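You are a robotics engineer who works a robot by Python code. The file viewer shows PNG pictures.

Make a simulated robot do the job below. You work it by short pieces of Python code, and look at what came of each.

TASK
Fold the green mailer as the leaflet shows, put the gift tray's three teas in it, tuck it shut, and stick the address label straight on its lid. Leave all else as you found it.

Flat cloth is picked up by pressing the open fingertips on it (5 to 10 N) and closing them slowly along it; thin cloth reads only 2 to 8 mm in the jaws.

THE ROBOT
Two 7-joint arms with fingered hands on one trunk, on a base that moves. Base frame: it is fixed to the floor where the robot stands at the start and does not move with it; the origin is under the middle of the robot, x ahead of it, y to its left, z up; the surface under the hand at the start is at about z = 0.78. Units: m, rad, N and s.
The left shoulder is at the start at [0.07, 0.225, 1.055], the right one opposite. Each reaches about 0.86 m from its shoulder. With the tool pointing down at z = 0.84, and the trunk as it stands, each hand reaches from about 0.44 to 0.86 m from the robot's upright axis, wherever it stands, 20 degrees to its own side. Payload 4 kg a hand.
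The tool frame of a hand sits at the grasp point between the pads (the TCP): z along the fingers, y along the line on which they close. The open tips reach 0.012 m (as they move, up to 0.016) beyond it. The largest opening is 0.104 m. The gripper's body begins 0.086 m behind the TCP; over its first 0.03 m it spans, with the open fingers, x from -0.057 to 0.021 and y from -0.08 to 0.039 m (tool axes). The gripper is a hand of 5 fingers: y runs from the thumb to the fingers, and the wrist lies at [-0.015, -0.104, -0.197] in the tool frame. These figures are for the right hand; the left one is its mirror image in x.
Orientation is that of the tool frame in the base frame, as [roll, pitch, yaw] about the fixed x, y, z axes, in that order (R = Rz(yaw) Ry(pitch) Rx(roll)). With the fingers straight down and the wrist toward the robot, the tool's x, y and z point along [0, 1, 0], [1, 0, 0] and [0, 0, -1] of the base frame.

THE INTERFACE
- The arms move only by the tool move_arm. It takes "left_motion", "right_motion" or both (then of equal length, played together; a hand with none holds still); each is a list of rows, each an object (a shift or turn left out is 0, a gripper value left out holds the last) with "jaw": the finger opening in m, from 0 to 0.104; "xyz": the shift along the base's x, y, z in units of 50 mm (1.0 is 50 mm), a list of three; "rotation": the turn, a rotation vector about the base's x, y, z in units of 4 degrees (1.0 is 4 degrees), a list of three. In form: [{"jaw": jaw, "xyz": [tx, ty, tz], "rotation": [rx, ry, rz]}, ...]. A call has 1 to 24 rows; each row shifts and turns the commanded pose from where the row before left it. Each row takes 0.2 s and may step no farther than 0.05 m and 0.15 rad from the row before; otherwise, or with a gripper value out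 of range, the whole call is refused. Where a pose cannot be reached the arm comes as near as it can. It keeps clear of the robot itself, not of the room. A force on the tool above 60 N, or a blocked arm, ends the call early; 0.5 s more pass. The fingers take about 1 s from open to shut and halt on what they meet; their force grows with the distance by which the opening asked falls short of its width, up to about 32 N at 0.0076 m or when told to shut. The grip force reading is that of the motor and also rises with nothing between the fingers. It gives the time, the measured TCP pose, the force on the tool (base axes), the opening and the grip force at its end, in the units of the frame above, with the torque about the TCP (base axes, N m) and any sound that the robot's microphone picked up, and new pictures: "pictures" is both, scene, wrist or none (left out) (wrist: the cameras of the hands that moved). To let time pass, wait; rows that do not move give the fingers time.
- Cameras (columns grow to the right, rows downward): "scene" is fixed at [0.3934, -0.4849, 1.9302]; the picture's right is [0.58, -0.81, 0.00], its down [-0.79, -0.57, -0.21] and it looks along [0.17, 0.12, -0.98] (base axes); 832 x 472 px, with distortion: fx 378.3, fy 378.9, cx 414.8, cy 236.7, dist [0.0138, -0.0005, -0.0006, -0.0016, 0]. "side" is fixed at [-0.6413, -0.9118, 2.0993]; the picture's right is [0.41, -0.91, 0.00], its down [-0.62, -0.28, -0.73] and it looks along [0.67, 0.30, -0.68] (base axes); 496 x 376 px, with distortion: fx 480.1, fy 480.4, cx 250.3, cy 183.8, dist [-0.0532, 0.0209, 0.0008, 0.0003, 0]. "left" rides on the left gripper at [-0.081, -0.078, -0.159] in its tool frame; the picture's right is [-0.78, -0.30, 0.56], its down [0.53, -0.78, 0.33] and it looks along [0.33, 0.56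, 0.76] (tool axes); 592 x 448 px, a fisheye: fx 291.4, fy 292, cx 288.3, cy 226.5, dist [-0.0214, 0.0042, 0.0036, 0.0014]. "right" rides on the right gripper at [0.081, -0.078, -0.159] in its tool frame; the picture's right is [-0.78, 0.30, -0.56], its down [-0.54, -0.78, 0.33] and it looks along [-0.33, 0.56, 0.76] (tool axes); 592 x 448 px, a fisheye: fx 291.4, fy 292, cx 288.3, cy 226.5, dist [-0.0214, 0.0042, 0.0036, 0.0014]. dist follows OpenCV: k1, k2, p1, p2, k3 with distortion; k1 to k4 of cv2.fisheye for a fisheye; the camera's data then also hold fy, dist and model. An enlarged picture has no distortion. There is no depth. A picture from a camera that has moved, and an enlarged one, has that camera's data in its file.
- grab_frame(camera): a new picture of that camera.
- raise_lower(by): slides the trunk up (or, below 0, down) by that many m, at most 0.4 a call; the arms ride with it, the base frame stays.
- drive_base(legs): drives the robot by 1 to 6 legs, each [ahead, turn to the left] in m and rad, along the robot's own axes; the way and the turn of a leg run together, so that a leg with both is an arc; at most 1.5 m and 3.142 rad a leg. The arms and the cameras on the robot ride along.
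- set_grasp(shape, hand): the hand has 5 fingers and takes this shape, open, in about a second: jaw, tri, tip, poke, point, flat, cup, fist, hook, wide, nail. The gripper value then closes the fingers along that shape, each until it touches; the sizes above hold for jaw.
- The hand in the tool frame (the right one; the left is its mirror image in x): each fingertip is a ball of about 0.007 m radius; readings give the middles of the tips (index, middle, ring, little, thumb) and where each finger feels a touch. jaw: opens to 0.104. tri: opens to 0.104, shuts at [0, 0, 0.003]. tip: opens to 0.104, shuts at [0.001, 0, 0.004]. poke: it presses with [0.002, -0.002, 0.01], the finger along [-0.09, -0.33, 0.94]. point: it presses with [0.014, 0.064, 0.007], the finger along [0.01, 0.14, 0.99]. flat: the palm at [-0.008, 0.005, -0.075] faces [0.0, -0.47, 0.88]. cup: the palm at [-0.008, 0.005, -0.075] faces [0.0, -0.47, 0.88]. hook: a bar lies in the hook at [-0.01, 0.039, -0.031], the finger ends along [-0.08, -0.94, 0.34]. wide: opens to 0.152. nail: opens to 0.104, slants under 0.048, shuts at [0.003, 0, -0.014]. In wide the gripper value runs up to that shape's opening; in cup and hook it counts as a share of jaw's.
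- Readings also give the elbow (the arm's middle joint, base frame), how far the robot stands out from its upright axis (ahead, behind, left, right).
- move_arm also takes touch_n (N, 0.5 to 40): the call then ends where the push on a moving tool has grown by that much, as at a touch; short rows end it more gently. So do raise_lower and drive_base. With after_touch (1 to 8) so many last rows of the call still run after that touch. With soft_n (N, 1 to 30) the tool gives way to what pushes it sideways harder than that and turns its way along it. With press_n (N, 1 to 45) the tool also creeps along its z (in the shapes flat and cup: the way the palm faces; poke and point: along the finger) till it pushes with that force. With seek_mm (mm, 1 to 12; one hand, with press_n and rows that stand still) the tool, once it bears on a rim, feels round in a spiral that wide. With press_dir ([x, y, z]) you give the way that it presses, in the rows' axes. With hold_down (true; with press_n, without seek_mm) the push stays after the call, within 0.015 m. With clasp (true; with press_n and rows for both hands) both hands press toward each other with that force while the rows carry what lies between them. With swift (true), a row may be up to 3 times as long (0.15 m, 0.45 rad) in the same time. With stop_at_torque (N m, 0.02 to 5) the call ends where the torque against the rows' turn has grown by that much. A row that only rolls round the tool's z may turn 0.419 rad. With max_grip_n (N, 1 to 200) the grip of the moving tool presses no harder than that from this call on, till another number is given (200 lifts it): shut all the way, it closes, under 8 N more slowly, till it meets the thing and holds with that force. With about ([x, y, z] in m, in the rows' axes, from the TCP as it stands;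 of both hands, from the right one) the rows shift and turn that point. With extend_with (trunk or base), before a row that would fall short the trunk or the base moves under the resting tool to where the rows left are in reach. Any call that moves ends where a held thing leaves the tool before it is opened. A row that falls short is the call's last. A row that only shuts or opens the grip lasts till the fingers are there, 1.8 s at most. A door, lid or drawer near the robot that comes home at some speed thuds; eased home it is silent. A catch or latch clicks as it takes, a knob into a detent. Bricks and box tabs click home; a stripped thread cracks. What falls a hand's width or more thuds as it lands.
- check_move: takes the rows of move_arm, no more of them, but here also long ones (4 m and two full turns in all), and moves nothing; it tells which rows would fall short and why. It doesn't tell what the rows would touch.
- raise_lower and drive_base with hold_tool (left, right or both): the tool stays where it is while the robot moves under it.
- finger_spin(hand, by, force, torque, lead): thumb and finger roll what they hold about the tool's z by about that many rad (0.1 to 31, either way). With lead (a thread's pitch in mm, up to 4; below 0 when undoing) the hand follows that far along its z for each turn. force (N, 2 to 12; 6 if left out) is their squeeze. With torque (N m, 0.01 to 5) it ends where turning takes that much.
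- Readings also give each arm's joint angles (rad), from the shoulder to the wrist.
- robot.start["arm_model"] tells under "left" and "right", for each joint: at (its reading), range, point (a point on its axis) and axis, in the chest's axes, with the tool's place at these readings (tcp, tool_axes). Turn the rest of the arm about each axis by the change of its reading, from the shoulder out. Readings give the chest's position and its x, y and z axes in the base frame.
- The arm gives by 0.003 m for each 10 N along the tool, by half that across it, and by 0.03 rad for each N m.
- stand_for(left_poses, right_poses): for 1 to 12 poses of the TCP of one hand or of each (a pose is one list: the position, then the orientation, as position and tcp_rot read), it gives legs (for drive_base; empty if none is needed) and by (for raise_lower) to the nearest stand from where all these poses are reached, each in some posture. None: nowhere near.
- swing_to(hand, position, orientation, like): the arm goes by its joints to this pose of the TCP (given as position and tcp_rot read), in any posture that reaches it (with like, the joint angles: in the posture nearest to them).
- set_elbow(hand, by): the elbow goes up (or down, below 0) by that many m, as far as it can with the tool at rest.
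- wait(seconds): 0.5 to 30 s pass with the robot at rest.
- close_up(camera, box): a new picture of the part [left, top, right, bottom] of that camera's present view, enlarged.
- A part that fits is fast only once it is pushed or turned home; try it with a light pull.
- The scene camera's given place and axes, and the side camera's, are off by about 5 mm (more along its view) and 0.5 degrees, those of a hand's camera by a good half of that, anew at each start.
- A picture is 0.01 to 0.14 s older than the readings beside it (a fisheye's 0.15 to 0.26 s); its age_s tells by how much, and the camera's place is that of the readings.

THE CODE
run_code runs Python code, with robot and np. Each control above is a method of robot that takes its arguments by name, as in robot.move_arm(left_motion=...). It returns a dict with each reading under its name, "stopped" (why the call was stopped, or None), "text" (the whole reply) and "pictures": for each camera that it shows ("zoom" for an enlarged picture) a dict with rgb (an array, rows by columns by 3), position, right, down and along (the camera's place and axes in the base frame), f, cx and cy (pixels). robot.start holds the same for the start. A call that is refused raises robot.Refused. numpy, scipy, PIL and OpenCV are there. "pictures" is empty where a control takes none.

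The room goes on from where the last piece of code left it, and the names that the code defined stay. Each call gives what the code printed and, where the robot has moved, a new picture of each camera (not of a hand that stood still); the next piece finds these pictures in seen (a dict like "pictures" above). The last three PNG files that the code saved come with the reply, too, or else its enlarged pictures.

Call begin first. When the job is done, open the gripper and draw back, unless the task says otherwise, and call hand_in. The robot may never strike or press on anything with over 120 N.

Request:
begin()

```text
The code runs in /workdir/runs/start0.
time_s: 0.0
left_position: [0.6019, -0.0264, 1.0763]
left_tcp_rot: [-3.142, 0.0, 1.573]
left_contact_force: [-0.2, -0.6, -0.5]
left_moment: [0.01, -0.03, 0.0]
left_finger_gap: 0.1038
left_grasp_force: 0.0
left_shape: jaw
left_fingertips: [[-0.0064, 0.0581, 0.0027], [0.0113, 0.0586, 0.0042], [0.028, 0.0603, 0.0003], [0.042, 0.057, -0.0194], [0.0001, -0.0593, 0.0019]]
left_joint angles: [1.95, 0.161, -1.424, 1.293, -1.854, 1.595, -2.03]
left_elbow: [0.3777, 0.2576, 1.1814]
right_position: [0.3622, -0.4913, 1.0218]
right_tcp_rot: [-3.141, -0.001, 1.57]
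right_contact_force: [0.2, 0.3, 0.4]
right_moment: [0.0, -0.04, 0.03]
right_finger_gap: 0.1036
right_grasp_force: 0.0
right_shape: jaw
right_fingertips: [[0.0062, 0.0578, 0.0032], [-0.011, 0.0589, 0.0046], [-0.028, 0.0588, 0.0001], [-0.043, 0.0575, -0.0187], [-0.0001, -0.0595, 0.0026]]
right_joint angles: [0.822, 2.185, -0.635, 2.014, 2.026, -0.991, 0.051]
right_elbow: [-0.0505, -0.5013, 1.1904]
trunk travel left (down, up): [-0.55, 0.39]
robot x, y, heading: [-0.0014, -0.0035, -0.001]
stands out: [0.678, 0.27, 0.327, 0.574]
chest position: [-0.0004, -0.0003, 1.0551]
chest axes: [[1.0, 0.0, -0.0001], [0.0, 1.0, 0.0002], [0.0001, -0.0002, 1.0]]
at 0 s; pictures: scene, right, left, side
```

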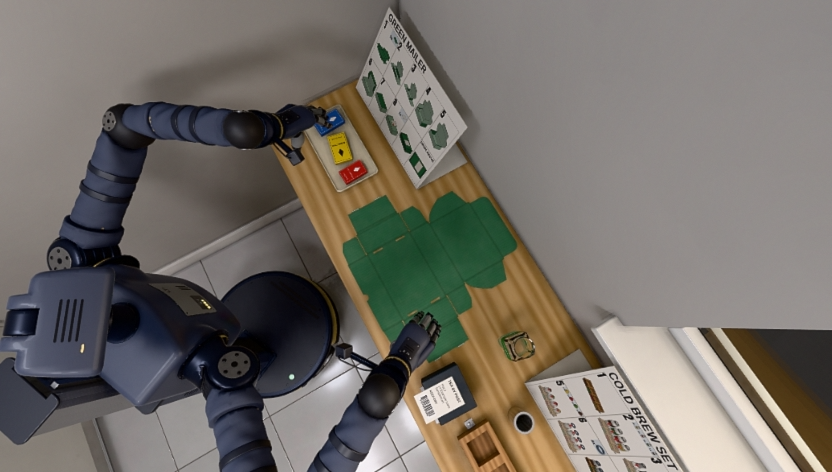

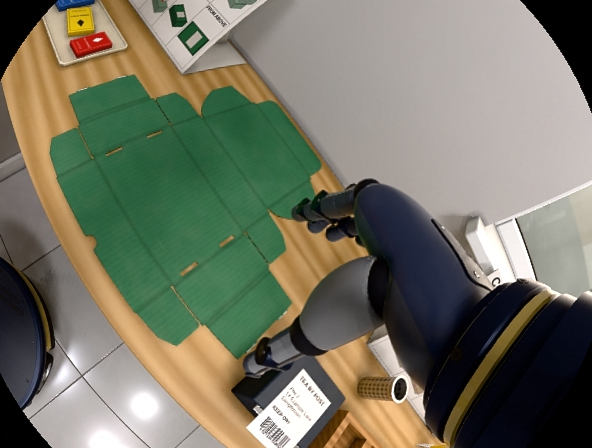

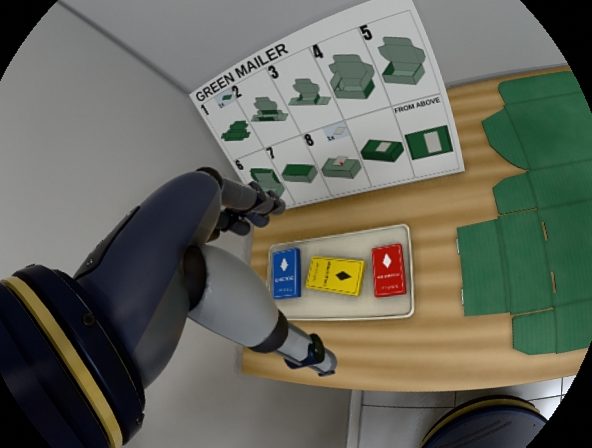

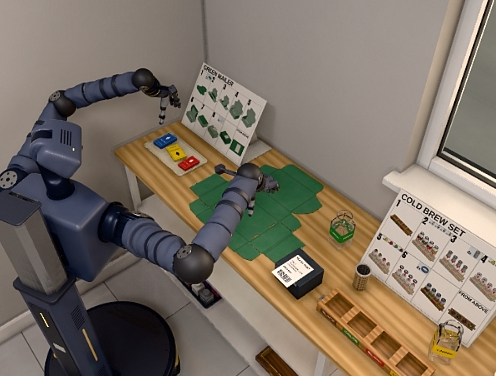

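```python
from PIL import Image
import cv2, json
def save(p,name):
    Image.fromarray(p['rgb']).save(name)
r=robot.close_up(camera='left',box=[180,0,480,227]); save(r['pictures']['zoom'],'a.png')
print(r['text'])
r=robot.close_up(camera='scene',box=[340,0,480,190]); save(r['pictures']['zoom'],'b.png')
r=robot.close_up(camera='scene',box=[320,170,560,450]); save(r['pictures']['zoom'],'c.png')
print({k:(v if k!='rgb' else v.shape) for k,v in r['pictures']['zoom'].items()})
print(robot.start.keys())
print(robot.start['arm_model'])
for c,p in robot.start['pictures'].items():
    print(c,{k:(v if k!='rgb' else v.shape) for k,v in p.items()})
```

```text
1.28 times; it has an f, cx and cy of its own
{'position': array([ 0.3934, -0.4849,  1.9302]), 'right': array([ 0.5812, -0.8138,  0.    ]), 'down': array([-0.7949, -0.5677, -0.2143]), 'along': array([ 0.1744,  0.1246, -0.9768]), 'f': 642.5, 'cx': 372.9, 'cy': 112.9, 'age_s': 0.086, 'rgb': (474, 832, 3)}
dict_keys(['stopped', 'text', 'time_s', 'left_position', 'left_tcp_rot', 'left_contact_force', 'left_moment', 'left_finger_gap', 'left_grasp_force', 'left_shape', 'left_fingertips', 'left_joint angles', 'left_elbow', 'right_position', 'right_tcp_rot', 'right_contact_force', 'right_moment', 'right_finger_gap', 'right_grasp_force', 'right_shape', 'right_fingertips', 'right_joint angles', 'right_elbow', 'trunk travel left (down, up)', 'robot x, y, heading', 'stands out', 'chest position', 'chest axes', 'pictures', 'arm_model'])
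{'left': {'at': [1.94866, 0.1597, -1.42401, 1.29329, -1.85319, 1.59506, -2.03052], 'range': [[-1.15192, 2.96706], [-0.40143, 2.56563], [-2.56563, 2.56563], [0.03491, 2.51327], [-2.86234, 2.86234], [-2.00713, 2.00713], [-3.00197, 3.00197]], 'point': [[0.0699, 0.1552, 0.0], [0.0699, 0.2252, 0.0], [0.1607, 0.241, 0.0361], [0.3745, 0.2582, 0.1241], [0.4254, 0.1777, 0.1585], [0.4971, -0.0111, 0.2189], [0.5302, -0.0111, 0.175]], 'axis': [[0.0, -1.0, 0.0002], [-0.3691, 0.0002, 0.9294], [-0.9176, -0.1591, -0.3643], [0.3867, -0.1446, -0.9108], [-0.3401, 0.8957, -0.2866], [0.7154, 0.4442, 0.5393], [-0.6019, -0.0001, 0.7986]], 'slides': [False, False, False, False, False, False, False], 'tcp': [0.6015, -0.0261, 0.0217], 'tool_axes': [[-0.0005, 1.0, -0.0002], [1.0, 0.0005, 0.0001], [0.0001, -0.0002, -1.0]]}, 'right': {'at': [0.8217, 2.18445, -0.63617, 2.01481, 2.02615, -0.99047, 0.05009], 'range': [[-1.15192, 2.96706], [-0.40143, 2.56563], [-2.56563, 2.56563], [0.03491, 2.51327], [-2.86234, 2.86234], [-2.00713, 2.00713], [-3.00197, 3.00197]], 'point': [[0.0699, -0.1548, 0.0001], [0.0699, -0.2248, 0.0001], [0.0281, -0.3057, 0.039], [-0.0513, -0.5014, 0.1347], [0.0478, -0.5149, 0.1505], [0.258, -0.506, 0.1642], [0.2911, -0.506, 0.1202]], 'axis': [[0.0, -1.0, 0.0002], [-0.6809, -0.0001, -0.7324], [-0.4218, -0.8175, 0.3923], [-0.0772, 0.4634, 0.8828], [0.997, 0.0423, 0.0649], [0.0404, -0.9987, 0.0296], [0.6019, 0.0007, -0.7986]], 'slides': [False, False, False, False, False, False, False], 'tcp': [0.3624, -0.4908, -0.0331], 'tool_axes': [[-0.0005, 1.0, 0.0005], [1.0, 0.0005, 0.0001], [0.0001, 0.0005, -1.0]]}}
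scene {'position': array([ 0.3934, -0.4849,  1.9302]), 'right': array([ 0.5812, -0.8138,  0.    ]), 'down': array([-0.7949, -0.5677, -0.2143]), 'along': array([ 0.1744,  0.1246, -0.9768]), 'f': 378.3, 'cx': 414.8, 'cy': 236.7, 'fy': 378.9, 'dist': array([ 0.0138, -0.0005, -0.0006, -0.0016,  0.    ]), 'model': 'radial', 'age_s': 0.086, 'rgb': (472, 832, 3)}
right {'position': array([ 0.2844, -0.4103,  1.181 ]), 'right': array([ 0.2966, -0.7758,  0.557 ]), 'down': array([-0.7763, -0.5355, -0.3324]), 'along': array([ 0.5561, -0.3338, -0.7611]), 'f': 291.4, 'cx': 288.3, 'cy': 226.5, 'fy': 292.0, 'dist': array([-0.0214,  0.0042,  0.0036,  0.0014]), 'model': 'fisheye', 'age_s': 0.217, 'rgb': (448, 592, 3)}
left {'position': array([ 0.5225, -0.1088,  1.2356]), 'right': array([-0.2968, -0.7757, -0.5569]), 'down': array([-0.7774,  0.535 , -0.3308]), 'along': array([ 0.5546,  0.3348, -0.7618]), 'f': 291.4, 'cx': 288.3, 'cy': 226.5, 'fy': 292.0, 'dist': array([-0.0214,  0.0042,  0.0036,  0.0014]), 'model': 'fisheye', 'age_s': 0.229, 'rgb': (448, 592, 3)}
side {'position': array([-0.6413, -0.9118,  2.0993]), 'right': array([ 0.4139, -0.9103,  0.    ]), 'down': array([-0.6179, -0.281 , -0.7343]), 'along': array([ 0.6685,  0.304 , -0.6788]), 'f': 480.1, 'cx': 250.3, 'cy': 183.8, 'fy': 480.4, 'dist': array([-0.0532,  0.0209,  0.0008,  0.0003,  0.    ]), 'model': 'radial', 'age_s': 0.057, 'rgb': (376, 496, 3)}
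at 0 s; pictures: a.png, b.png, c.png
```

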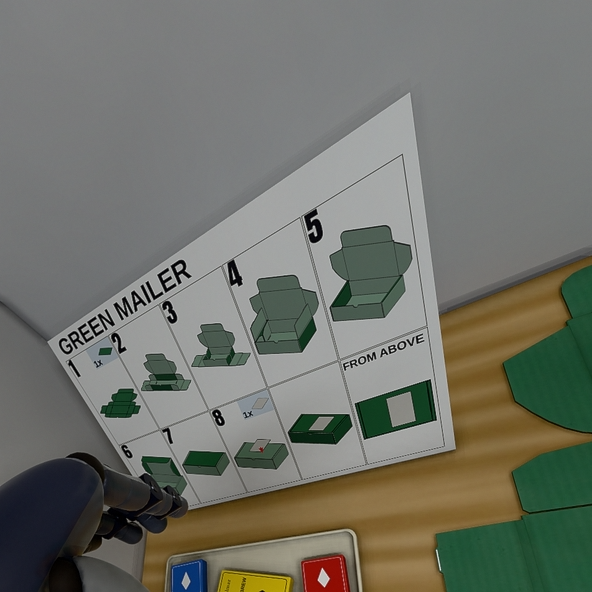

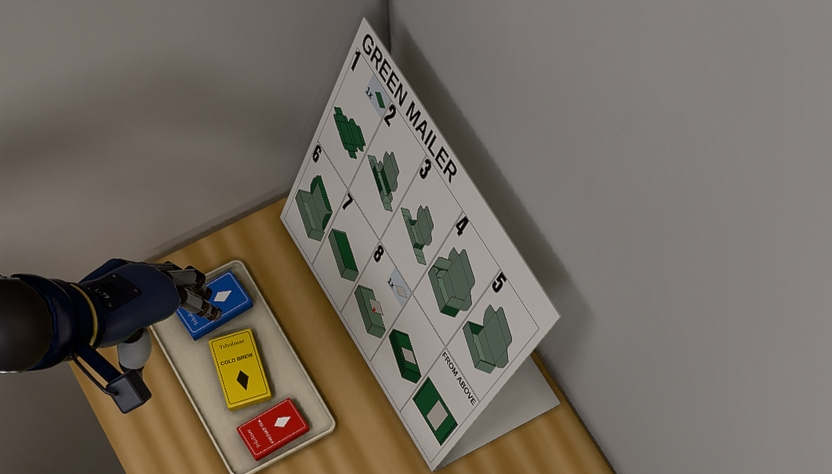

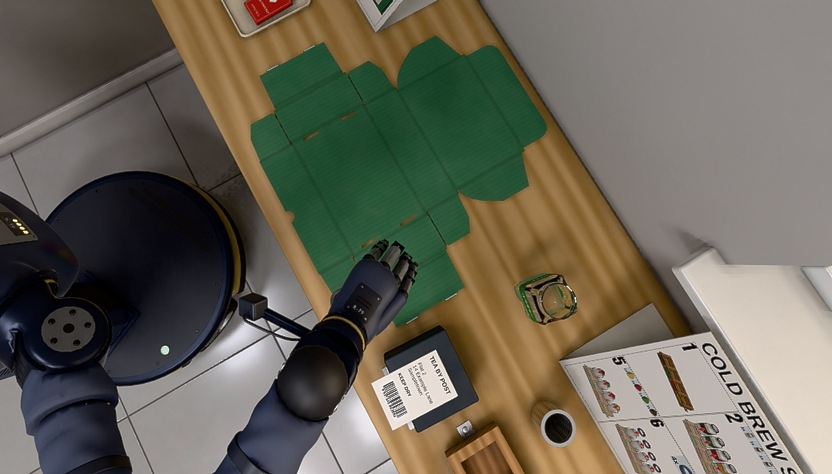

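```python
r=robot.close_up(camera='left',box=[205,70,335,160]); save(r['pictures']['zoom'],'a.png')
r=robot.close_up(camera='left',box=[325,15,435,115]); save(r['pictures']['zoom'],'b.png')
r=robot.close_up(camera='left',box=[240,110,400,210]); save(r['pictures']['zoom'],'c.png')
```

```text
at 0 s; pictures: a.png, b.png, c.png
```

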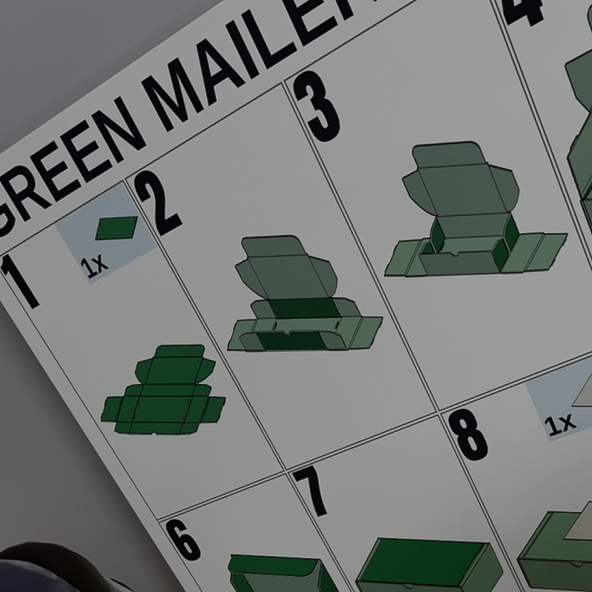

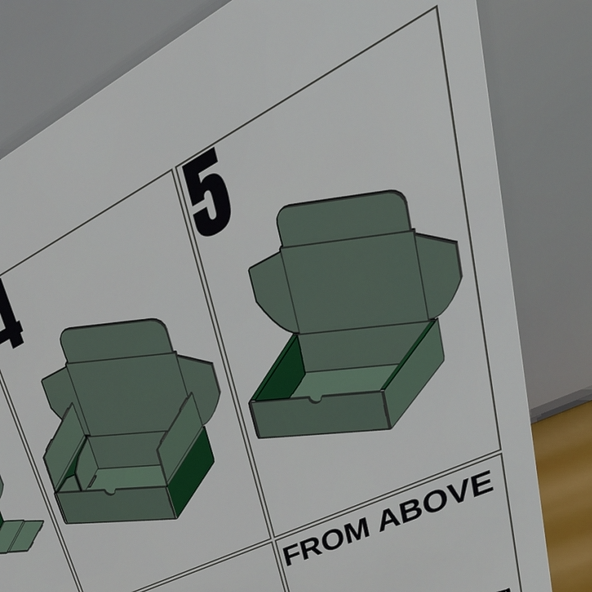

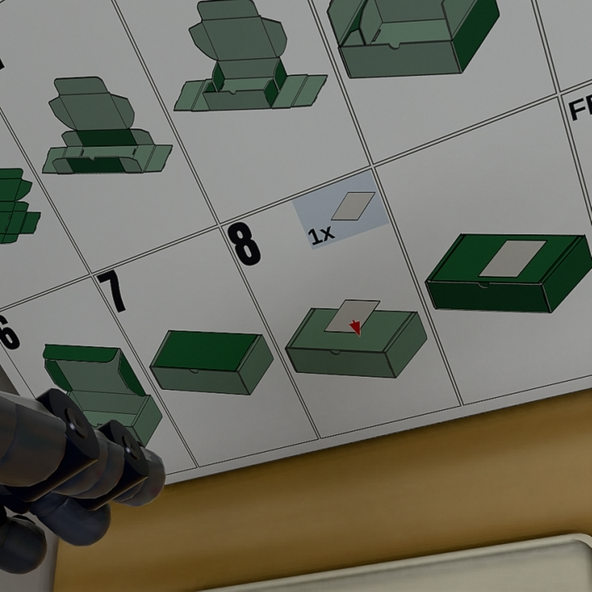

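```python
from scipy.spatial.transform import Rotation as Rot
from PIL import ImageDraw
import math
def proj(p,P):
    P=np.atleast_2d(np.array(P,float))
    d=P-p['position']
    X=d@p['right'];Y=d@p['down'];Z=d@p['along']
    f=p['f'];fy=p.get('fy',f);m=p.get('model',None)
    if m=='fisheye':
        r=np.hypot(X,Y);th=np.arctan2(r,Z);k=p['dist']
        td=th*(1+k[0]*th**2+k[1]*th**4+k[2]*th**6+k[3]*th**8)
        s=td/np.maximum(r,1e-9)
        x=X*s;y=Y*s
    else:
        Z=np.where(Z<1e-6,1e-6,Z)
        x=X/Z;y=Y/Z
        if m=='radial':
            k1,k2,p1,p2,k3=p['dist'];r2=x*x+y*y
            c=1+k1*r2+k2*r2**2+k3*r2**3
            x,y=x*c+2*p1*x*y+p2*(r2+2*x*x),y*c+p1*(r2+2*y*y)+2*p2*x*y
    return np.stack([f*x+p['cx'],fy*y+p['cy']],-1)
def ray(p,u,v):
    f=p['f'];fy=p.get('fy',f);m=p.get('model',None)
    x=(u-p['cx'])/f;y=(v-p['cy'])/fy
    if m=='fisheye':
        td=math.hypot(x,y);th=td;k=p['dist']
        for i in range(20):
            th=td/(1+k[0]*th**2+k[1]*th**4+k[2]*th**6+k[3]*th**8)
        s=math.sin(th)/max(td,1e-9)
        d=np.array([x*s,y*s,math.cos(th)])
    else:
        if m=='radial':
            q=cv2.undistortPoints(np.array([[[x,y]]],float),np.eye(3),np.array(p['dist']))[0,0];x,y=q
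        d=np.array([x,y,1.]);d/=np.linalg.norm(d)
    return d[0]*p['right']+d[1]*p['down']+d[2]*p['along']
def onz(p,u,v,z):
    d=ray(p,u,v);t=(z-p['position'][2])/d[2];return p['position']+t*d
def onplane(p,u,v,pt,n):
    d=ray(p,u,v);n=np.array(n,float);t=((np.array(pt)-p['position'])@n)/(d@n);return p['position']+t*d
def tri(obs):
    A=np.zeros((3,3));b=np.zeros(3)
    for p,u,v in obs:
        d=ray(p,u,v);M=np.eye(3)-np.outer(d,d);A+=M;b+=M@p['position']
    X=np.linalg.solve(A,b)
    res=[float(np.linalg.norm((np.eye(3)-np.outer(ray(p,u,v),ray(p,u,v)))@(X-p['position']))) for p,u,v in obs]
    return X,res
def topview(p,xr,yr,z,s=1500,name=None,grid=0.05,gain=1.0):
    # picture: up = +x, left = +y
    H=int((xr[1]-xr[0])*s);W=int((yr[1]-yr[0])*s)
    vv,uu=np.mgrid[0:H,0:W]
    P=np.stack([xr[1]-vv/s,yr[1]-uu/s,np.full(vv.shape,z)],-1).reshape(-1,3)
    q=proj(p,P).reshape(H,W,2).astype(np.float32)
    im=cv2.remap(p['rgb'],q[...,0],q[...,1],cv2.INTER_CUBIC)
    im=np.clip(im*gain,0,255).astype(np.uint8)
    I=Image.fromarray(im);d=ImageDraw.Draw(I)
    if grid:
        for x in np.arange(np.ceil(xr[0]/grid)*grid,xr[1],grid):
            v=(xr[1]-x)*s;d.line([(0,v),(12,v)],fill=(255,0,0));d.text((14,v-5),'%.2f'%x,fill=(255,0,0))
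            for y in np.arange(np.ceil(yr[0]/grid)*grid,yr[1],grid):
                u=(yr[1]-y)*s;d.line([(u-2,v),(u+2,v)],fill=(255,0,0));d.line([(u,v-2),(u,v+2)],fill=(255,0,0))
        for y in np.arange(np.ceil(yr[0]/grid)*grid,yr[1],grid):
            u=(yr[1]-y)*s;d.line([(u,0),(u,12)],fill=(255,0,0));d.text((u-12,14),'%.2f'%y,fill=(255,0,0))
    if name:I.save(name)
    return I
S0=robot.start['pictures']
z1=robot.close_up(camera='scene',box=[330,180,530,370])['pictures']['zoom']
topview(S0['scene'],(0.2,0.95),(-1.0,0.25),0.78,s=900,name='a.png',grid=0.1)
topview(z1,(0.28,0.84),(-0.68,-0.08),0.78,s=1600,name='b.png',gain=1.4)
topview(S0['right'],(0.28,0.84),(-0.68,-0.08),0.78,s=1600,name='c.png',gain=1.2)
```

```text
at 0 s; pictures: a.png, b.png, c.png
```

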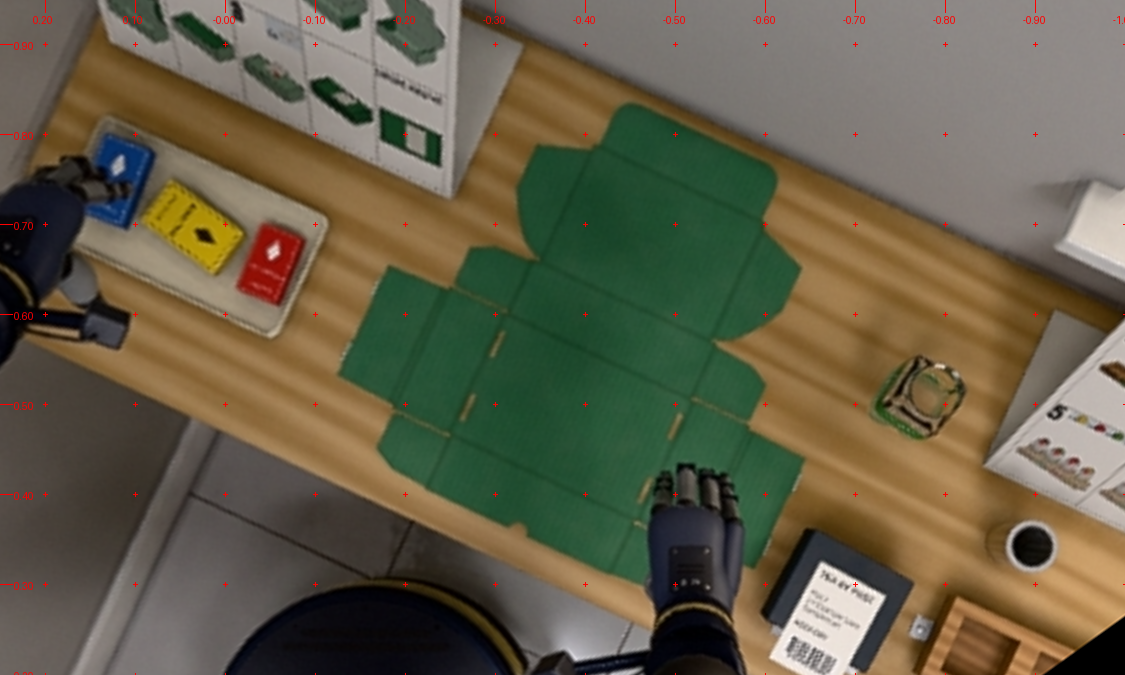

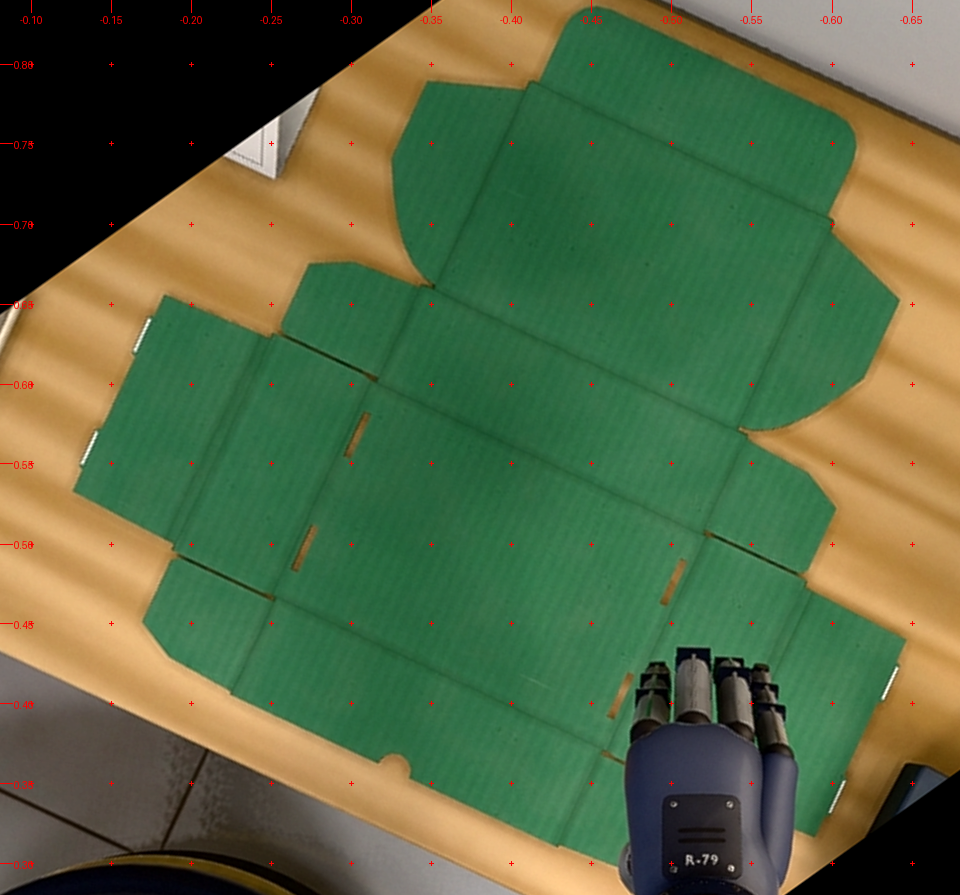

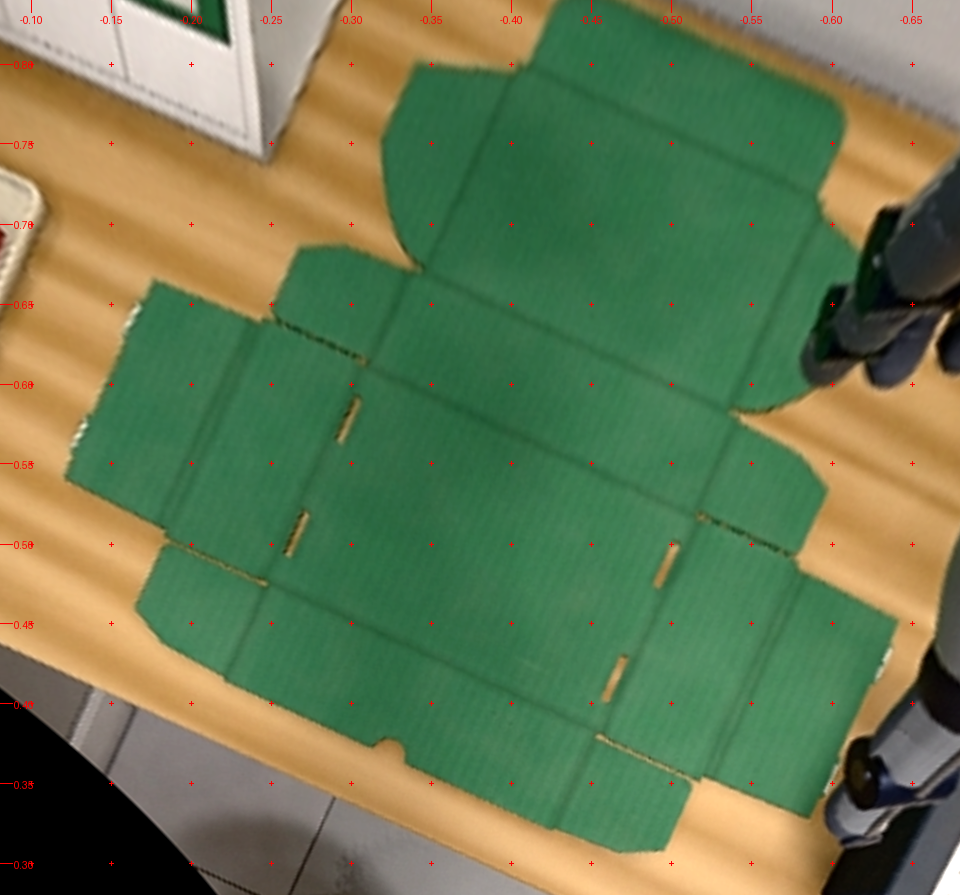

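```python
TH=np.radians(-25.0)
RT=Rot.from_euler('z',TH).as_matrix()   # table frame -> base
def W(p): return RT@np.array(p,float)
def T(p): return RT.T@np.array(p,float)
st=dict(robot.start)
def upd(r):
    global st
    for k,v in r.items():
        if k!='pictures': st[k]=v
    return r
r=upd(robot.drive_base(legs=[[0,TH-np.pi/2+0.15],[0.143,0],[0,np.pi/2-0.15]]))
print(r['text'])
x,y,h=r['robot x, y, heading'];print(T([x,y,0]),np.degrees(h))
```

```text
time_s: 9.4
left_position: [0.497, -0.4087, 1.0767]
left_tcp_rot: [-3.141, 0.0, 1.15]
left_contact_force: [-0.4, 0.5, -0.9]
left_moment: [0.04, 0.01, 0.02]
left_finger_gap: 0.1036
left_grasp_force: 0.0
left_shape: jaw
left_fingertips: [[-0.0064, 0.0581, 0.0027], [0.0113, 0.0586, 0.0042], [0.028, 0.0603, 0.0003], [0.042, 0.057, -0.0194], [0.0001, -0.0593, 0.0019]]
left_joint angles: [1.95, 0.159, -1.424, 1.293, -1.854, 1.595, -2.03]
left_elbow: [0.4079, -0.0537, 1.1814]
right_position: [0.088, -0.7351, 1.0211]
right_tcp_rot: [-3.141, -0.002, 1.149]
right_contact_force: [0.1, -0.5, 0.2]
right_moment: [-0.01, 0.02, 0.01]
right_finger_gap: 0.1037
right_grasp_force: 0.0
right_shape: jaw
right_fingertips: [[0.0062, 0.0578, 0.0032], [-0.011, 0.0589, 0.0046], [-0.028, 0.0588, 0.0001], [-0.043, 0.0575, -0.0187], [-0.0001, -0.0595, 0.0026]]
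right_joint angles: [0.824, 2.183, -0.637, 2.014, 2.025, -0.991, 0.051]
right_elbow: [-0.2905, -0.5758, 1.1883]
trunk travel left (down, up): [-0.55, 0.39]
robot x, y, heading: [-0.0421, -0.1394, -0.418]
stands out: [0.678, 0.27, 0.327, 0.575]
chest position: [-0.0413, -0.1385, 1.0551]
chest axes: [[0.9127, -0.4086, 0.0], [0.4086, 0.9127, 0.0004], [-0.0002, -0.0004, 1.0]]
[ 0.02075743 -0.14413153  0.        ] -23.94963583646841
at 9 s; pictures: scene, right, left, side
```

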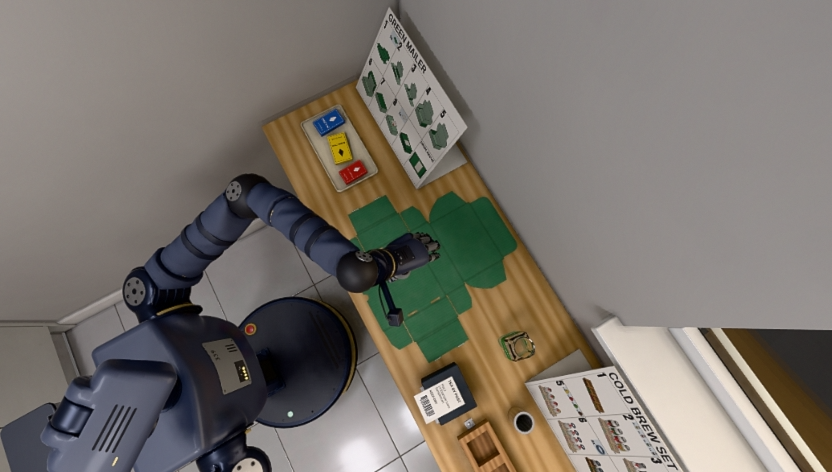

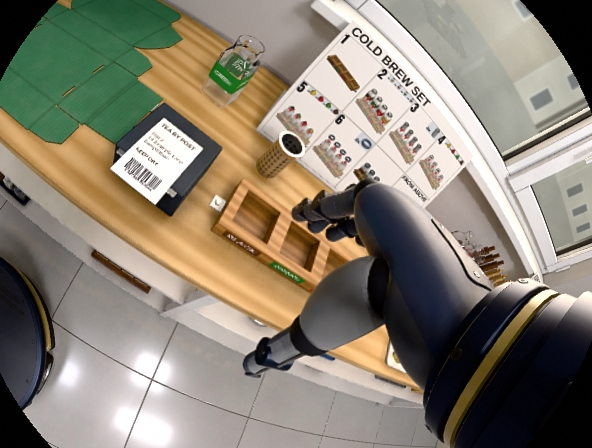

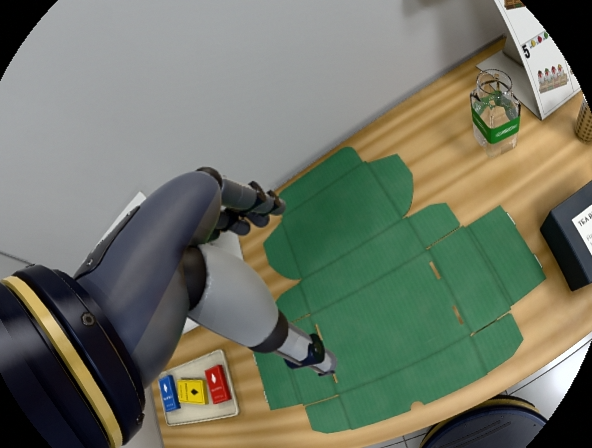

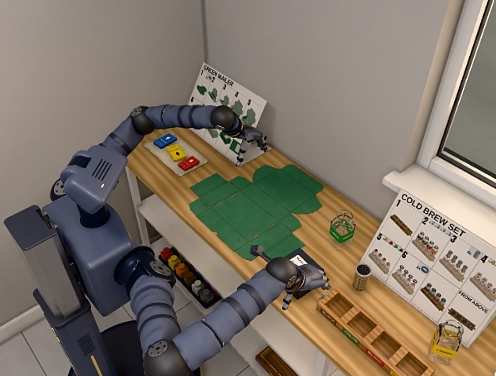

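```python
R0=np.array([[0,1,0],[1,0,0],[0,0,-1.]]).T
def Rx(a): return Rot.from_euler('x',a,degrees=True).as_matrix()
def Ry(a): return Rot.from_euler('y',a,degrees=True).as_matrix()
def Rz(a): return Rot.from_euler('z',a,degrees=True).as_matrix()
def ori(yaw=0,pitch=0,roll=0):
    # pitch>0: fingers swing forward (away from the wrist side); roll>0: fingers swing to the left; yaw>0: to the left
    return Rz(yaw)@Ry(-pitch)@Rx(roll)@R0
HN={'L':'left','R':'right'}
def pose(h):
    n=HN[h]
    return T(st[n+'_position']), RT.T@Rot.from_euler('xyz',st[n+'_tcp_rot']).as_matrix()
def tips(h):
    p,R=pose(h);return p+np.array(st[HN[h]+'_fingertips'])@R.T
def show(hs='LR'):
    for h in hs:
        n=HN[h];p,R=pose(h)
        print(h,'p',np.round(p,4),'z',np.round(R[:,2],2),'y',np.round(R[:,1],2),'F',np.round(T(st[n+'_contact_force']),1),'gap',st[n+'_finger_gap'],'gf',st[n+'_grasp_force'],st[n+'_shape'])
def extra(r):
    keep=[l for l in r['text'].split('\n') if not any(l.startswith(k) for k in ['left_position','left_tcp','left_contact','left_moment','left_finger_gap','left_grasp_force','left_shape','left_fingertips','left_joint','left_elbow','right_position','right_tcp','right_contact','right_moment','right_finger_gap','right_grasp_force','right_shape','right_fingertips','right_joint','right_elbow','trunk travel','robot x','stands out','chest','time_s'])]
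    if keep: print('  >>',' | '.join(keep))
def mkrows(paths,step=0.04,rstep=0.13,start=None):
    # paths: {hand:[(p,R,jaw),...]} same number of waypoints; p or R None holds
    hs=list(paths);cur={h:(start[h] if start and h in start else pose(h)) for h in hs};rows={h:[] for h in hs}
    for i in range(len(paths[hs[0]])):
        n=1;d={}
        for h in hs:
            w=paths[h][i];p=cur[h][0] if w[0] is None else np.array(w[0],float);R=cur[h][1] if (len(w)<2 or w[1] is None) else w[1]
            j=w[2] if len(w)>2 else None
            dp=p-cur[h][0];rv=Rot.from_matrix(R@cur[h][1].T).as_rotvec()
            n=max(n,int(np.ceil(np.linalg.norm(dp)/step-1e-6)),int(np.ceil(np.linalg.norm(rv)/rstep-1e-6)))
            d[h]=(dp,rv,j);cur[h]=(p,R)
        for h in hs:
            dp,rv,j=d[h]
            for k in range(n):
                row={'xyz':[float(x) for x in W(dp)/n/0.05],'rotation':[float(x) for x in np.degrees(W(rv))/n/4]}
                if j is not None: row['jaw']=float(j)
                rows[h].append(row)
    return rows
def run(rows,quiet=False,**kw):
    hs=list(rows);N=len(rows[hs[0]]);r=None
    for i in range(0,N,24):
        a={HN[h]+'_motion':rows[h][i:i+24] for h in hs}
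        r=upd(robot.move_arm(**a,**kw));extra(r)
        if r['stopped']: break
    if not quiet: show(''.join(hs))
    return r
def path(paths,step=0.04,rstep=0.13,quiet=False,**kw):
    return run(mkrows(paths,step,rstep),quiet,**kw)
def go(h,p=None,R=None,jaw=None,**kw): return path({h:[(p,R,jaw)]},**kw)
def rel(h,d,R=None,jaw=None,**kw): return go(h,pose(h)[0]+np.array(d,float),R,jaw,**kw)
def check(paths):
    rows=mkrows(paths,step=10,rstep=1.5)
    r=robot.check_move(**{HN[h]+'_motion':rows[h] for h in rows});print('CHECK',r['text']);return r
def camT(p):
    q=dict(p)
    for k in ['position','right','down','along']: q[k]=T(p[k])
    return q
def grab(c): return camT(robot.grab_frame(camera=c)['pictures'][c])
def zoom(c,box,name=None):
    p=camT(robot.close_up(camera=c,box=[int(round(b)) for b in box])['pictures']['zoom'])
    if name: save(p,name)
    return p
CAMSZ={'scene':(832,472),'side':(496,376),'left':(592,448),'right':(592,448)}
def look(c,P,half,name=None,gain=1.0):
    p=grab(c);u,v=proj(p,P)[0];w,hh=CAMSZ[c]
    hv=half*hh/w if c in('scene',) else half
    b=[max(0,u-half),max(0,v-hv),min(w,u+half),min(hh,v+hv)]
    z=zoom(c,b)
    if name: Image.fromarray(np.clip(z['rgb']*gain,0,255).astype(np.uint8)).save(name)
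    return z
show()
zl=look('left',[0.604,-0.144,0.78],150,'a.png')
topview(zl,(0.42,0.97),(-0.44,0.16),0.78,s=1600,name='b.png',gain=1.2)
print(robot.grab_frame(camera='left')['text'])
```

```text
L p [ 0.6232 -0.1604  1.0767] z [-0. -0. -1.] y [ 1.    0.02 -0.  ] F [-0.6  0.3 -0.9] gap 0.1036 gf 0.0 jaw
R p [ 0.3904 -0.629   1.0211] z [-0.  0. -1.] y [ 1.    0.01 -0.  ] F [ 0.3 -0.4  0.2] gap 0.1037 gf 0.0 jaw
taken
at 9 s; pictures: a.png, b.png
```

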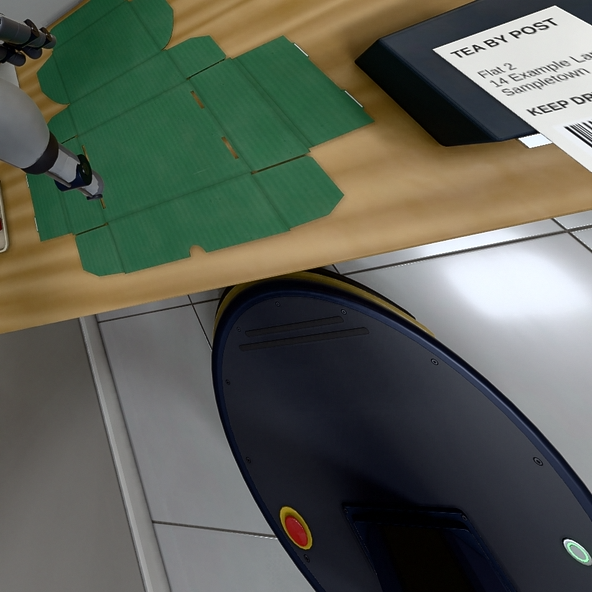

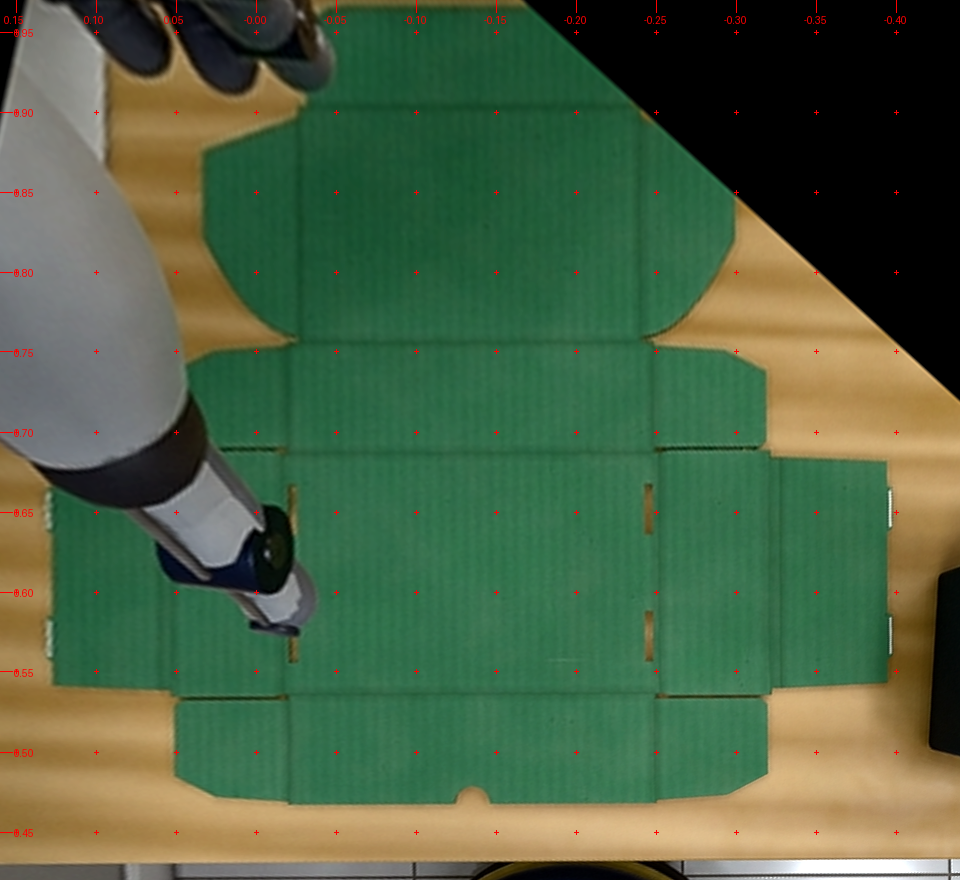

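```python
check({'L':[([0.62,0.20,1.05],ori(0,10))]})
check({'R':[([0.45,-0.40,1.0],ori(0,30)),([0.52,-0.24,0.87],ori(0,55))]})
```

```text
CHECK every row is in reach
left fingertips at the last pose, as now bent (base frame): [[0.696, -0.11, 1.057], [0.705, -0.095, 1.056], [0.712, -0.08, 1.06], [0.713, -0.063, 1.078], [0.594, -0.056, 1.037]]
CHECK right hand would fall short: row 1, 2 (row 1: joint 4 at its end (1 is at the shoulder); short by 0.081 m and 0.175 rad; another posture of the arm reaches the last pose; with extend_with the robot looks for a place from which the rows are in reach)
right fingertips at the last pose, as now bent (base frame): [[0.406, -0.446, 0.916], [0.4, -0.462, 0.917], [0.39, -0.476, 0.919], [0.369, -0.483, 0.928], [0.342, -0.423, 0.821]]
at 9 s; pictures: scene, side
```

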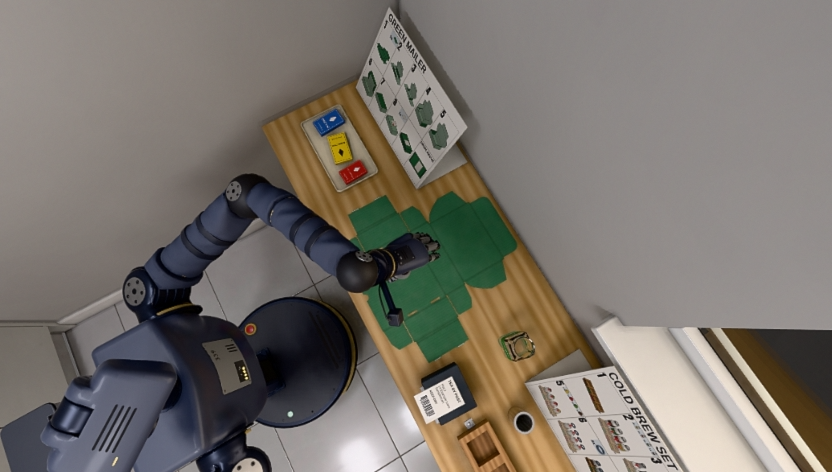

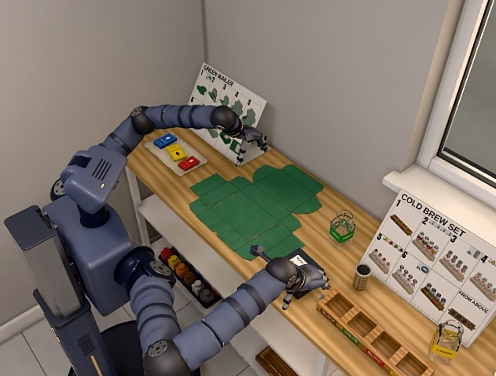

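```python
AM=robot.start['arm_model']
def fk(h,q,chest=None):
    m=AM[HN[h]]
    Rc=np.eye(3);pc=np.zeros(3);pts=[]
    for i in range(7):
        a=np.array(m['axis'][i]);pt=np.array(m['point'][i])
        pts.append(Rc@pt+pc)
        Ri=Rot.from_rotvec(a/np.linalg.norm(a)*(q[i]-m['at'][i])).as_matrix()
        pc=Rc@(pt-Ri@pt)+pc;Rc=Rc@Ri
    p=Rc@np.array(m['tcp'])+pc;R=Rc@np.array(m['tool_axes']).T
    if chest is None: chest=(np.array(st['chest position']),np.array(st['chest axes']).T)
    cp,cR=chest
    return T(cp+cR@p),RT.T@cR@R,np.array([T(cp+cR@x) for x in pts])
for h in 'LR':
    p,R,pts=fk(h,st[HN[h]+'_joint angles']);print(p,pose(h)[0],np.round(R-pose(h)[1],3).max());print(np.round(pts,3))
go('L',[0.62,0.18,1.05],ori(0,10))
check({'R':[([0.56,-0.40,1.0],ori(0,10)),([0.58,-0.26,0.88],ori(0,50))]})
```

```text
[ 0.62296332 -0.16007318  1.0775423 ] [ 0.62315905 -0.16036672  1.0767    ] 0.003
[[ 0.089  0.013  1.055]
 [ 0.088  0.083  1.055]
 [ 0.178  0.1    1.091]
 [ 0.391  0.121  1.18 ]
 [ 0.443  0.041  1.214]
 [ 0.518 -0.147  1.275]
 [ 0.551 -0.146  1.231]]
[ 0.39125809 -0.62834452  1.02201838] [ 0.39042177 -0.62903645  1.0211    ] 0.002
[[ 0.093 -0.297  1.055]
 [ 0.094 -0.367  1.055]
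 [ 0.054 -0.448  1.094]
 [-0.022 -0.645  1.189]
 [ 0.077 -0.657  1.205]
 [ 0.287 -0.645  1.219]
 [ 0.32  -0.645  1.175]]
  >> left joints allow a turn about the tool's z of: [0.349, -2.443]
L p [0.6227 0.1811 1.0481] z [ 0.17 -0.01 -0.98] y [0.98 0.   0.17] F [ 0.2 -0.  -0.2] gap 0.1036 gf 0.0 jaw
CHECK every row is in reach
right fingertips at the last pose, as now bent (base frame): [[0.455, -0.493, 0.922], [0.449, -0.509, 0.922], [0.439, -0.523, 0.925], [0.418, -0.53, 0.936], [0.383, -0.466, 0.833]]
at 12 s; pictures: scene, left, side
```

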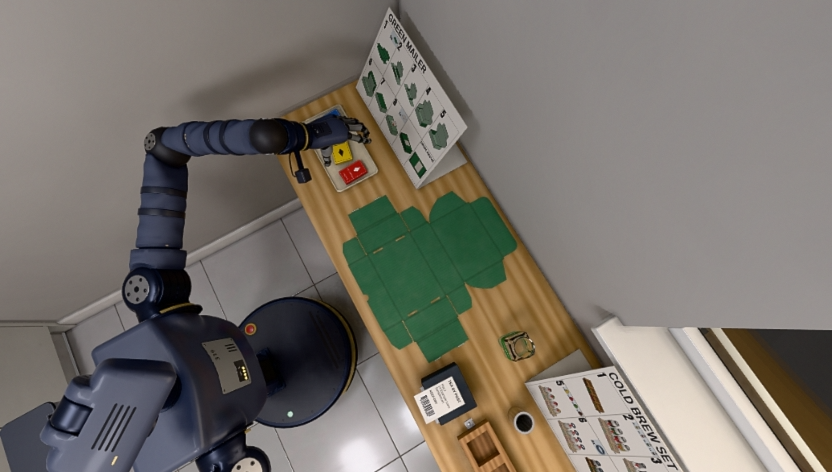

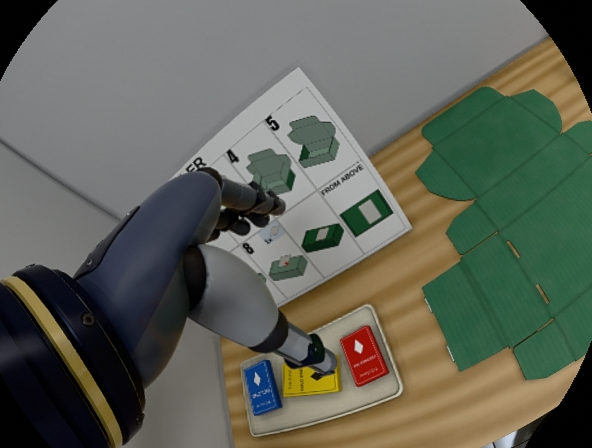

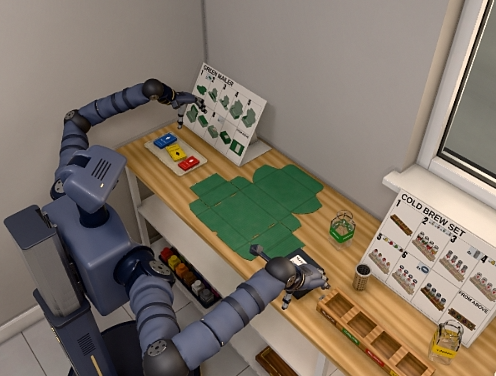

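```python
ref_scene=grab('scene');ref_side=grab('side')
zs0=zoom('scene',[330,180,530,370])
zl=look('left',[0.80,0.16,0.85],50,'c.png',gain=1.3)
path({'R':[([0.56,-0.40,1.0],ori(0,10)),([0.58,-0.26,0.88],ori(0,50))]})
z=look('right',[0.62,-0.136,0.78],150,'a.png',gain=1.2)
topview(zs0,(0.42,0.97),(-0.44,0.16),0.78,s=1600,name='b.png',gain=1.4)
```

```text
>> right joints allow a turn about the tool's z of: [1.571, -5.411]
R p [ 0.5803 -0.2596  0.8806] z [ 0.77  0.   -0.64] y [0.64 0.   0.77] F [-0.4  0.3 -0.3] gap 0.1037 gf 0.1 jaw
at 15 s; pictures: scene, right, side, c.png, a.png, b.png
```

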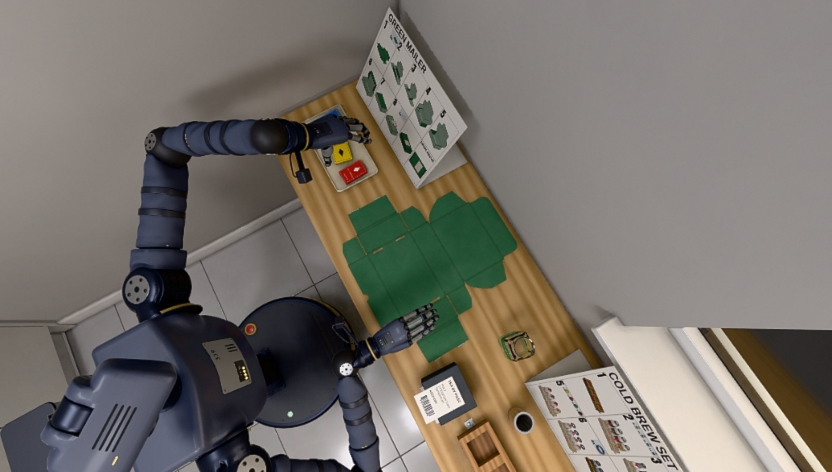

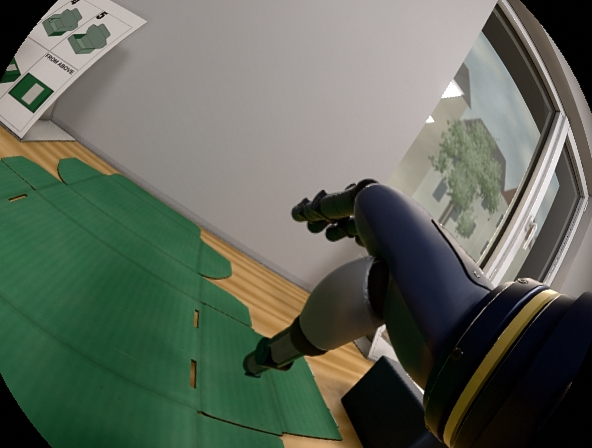

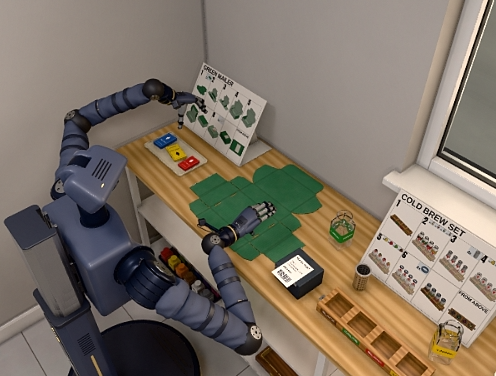

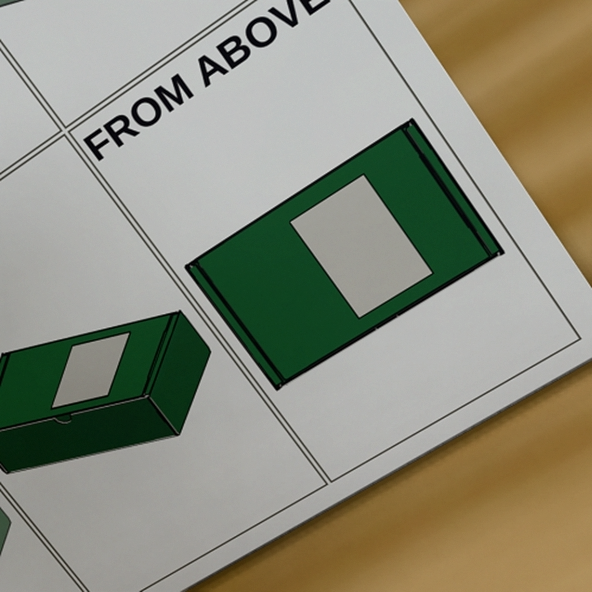

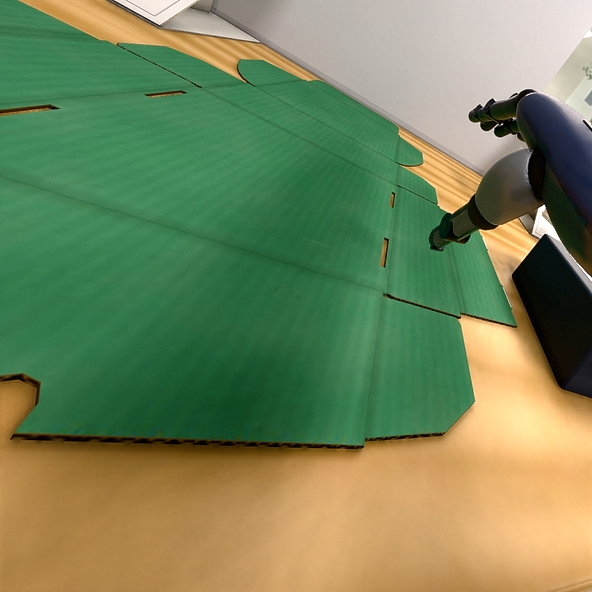

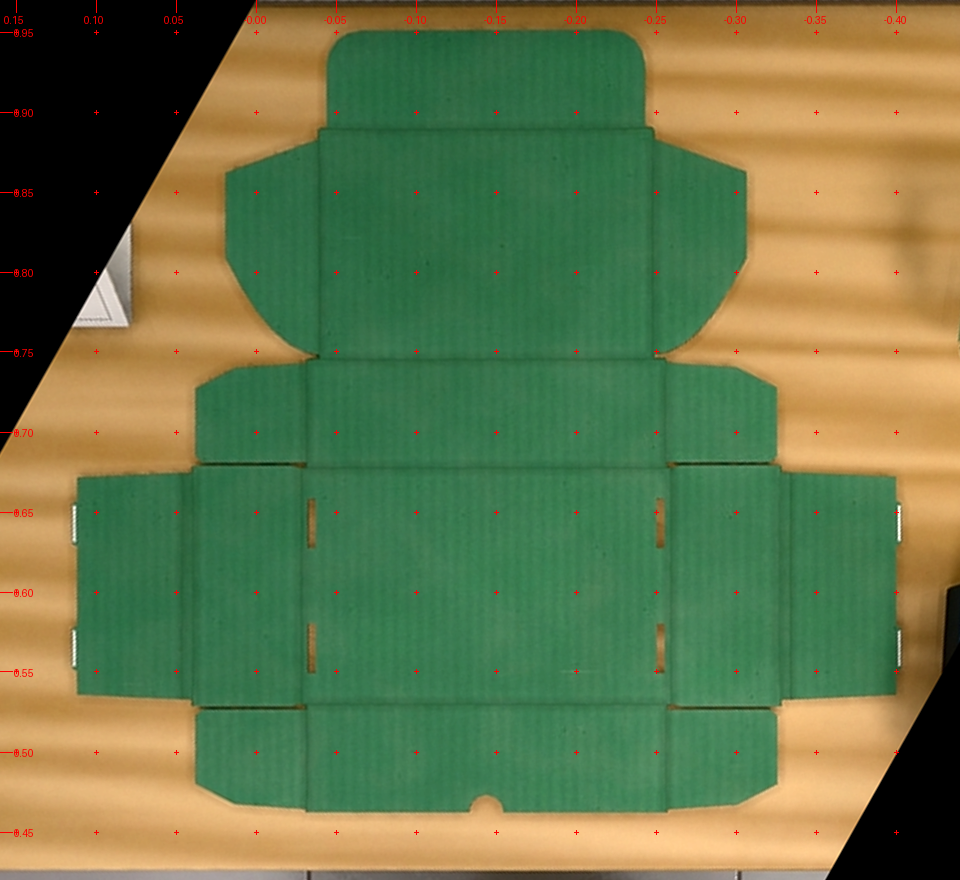

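```python
zr1=look('right',[0.535,-0.37,0.78],40,'a.png',gain=1.2)
zr2=look('right',[0.74,-0.29,0.78],45,'b.png',gain=1.2)
pr=grab('right')
topview(pr,(0.42,0.97),(-0.44,0.16),0.783,s=1600,name='c.png',gain=1.2)
```

```text
at 15 s; pictures: a.png, b.png, c.png
```

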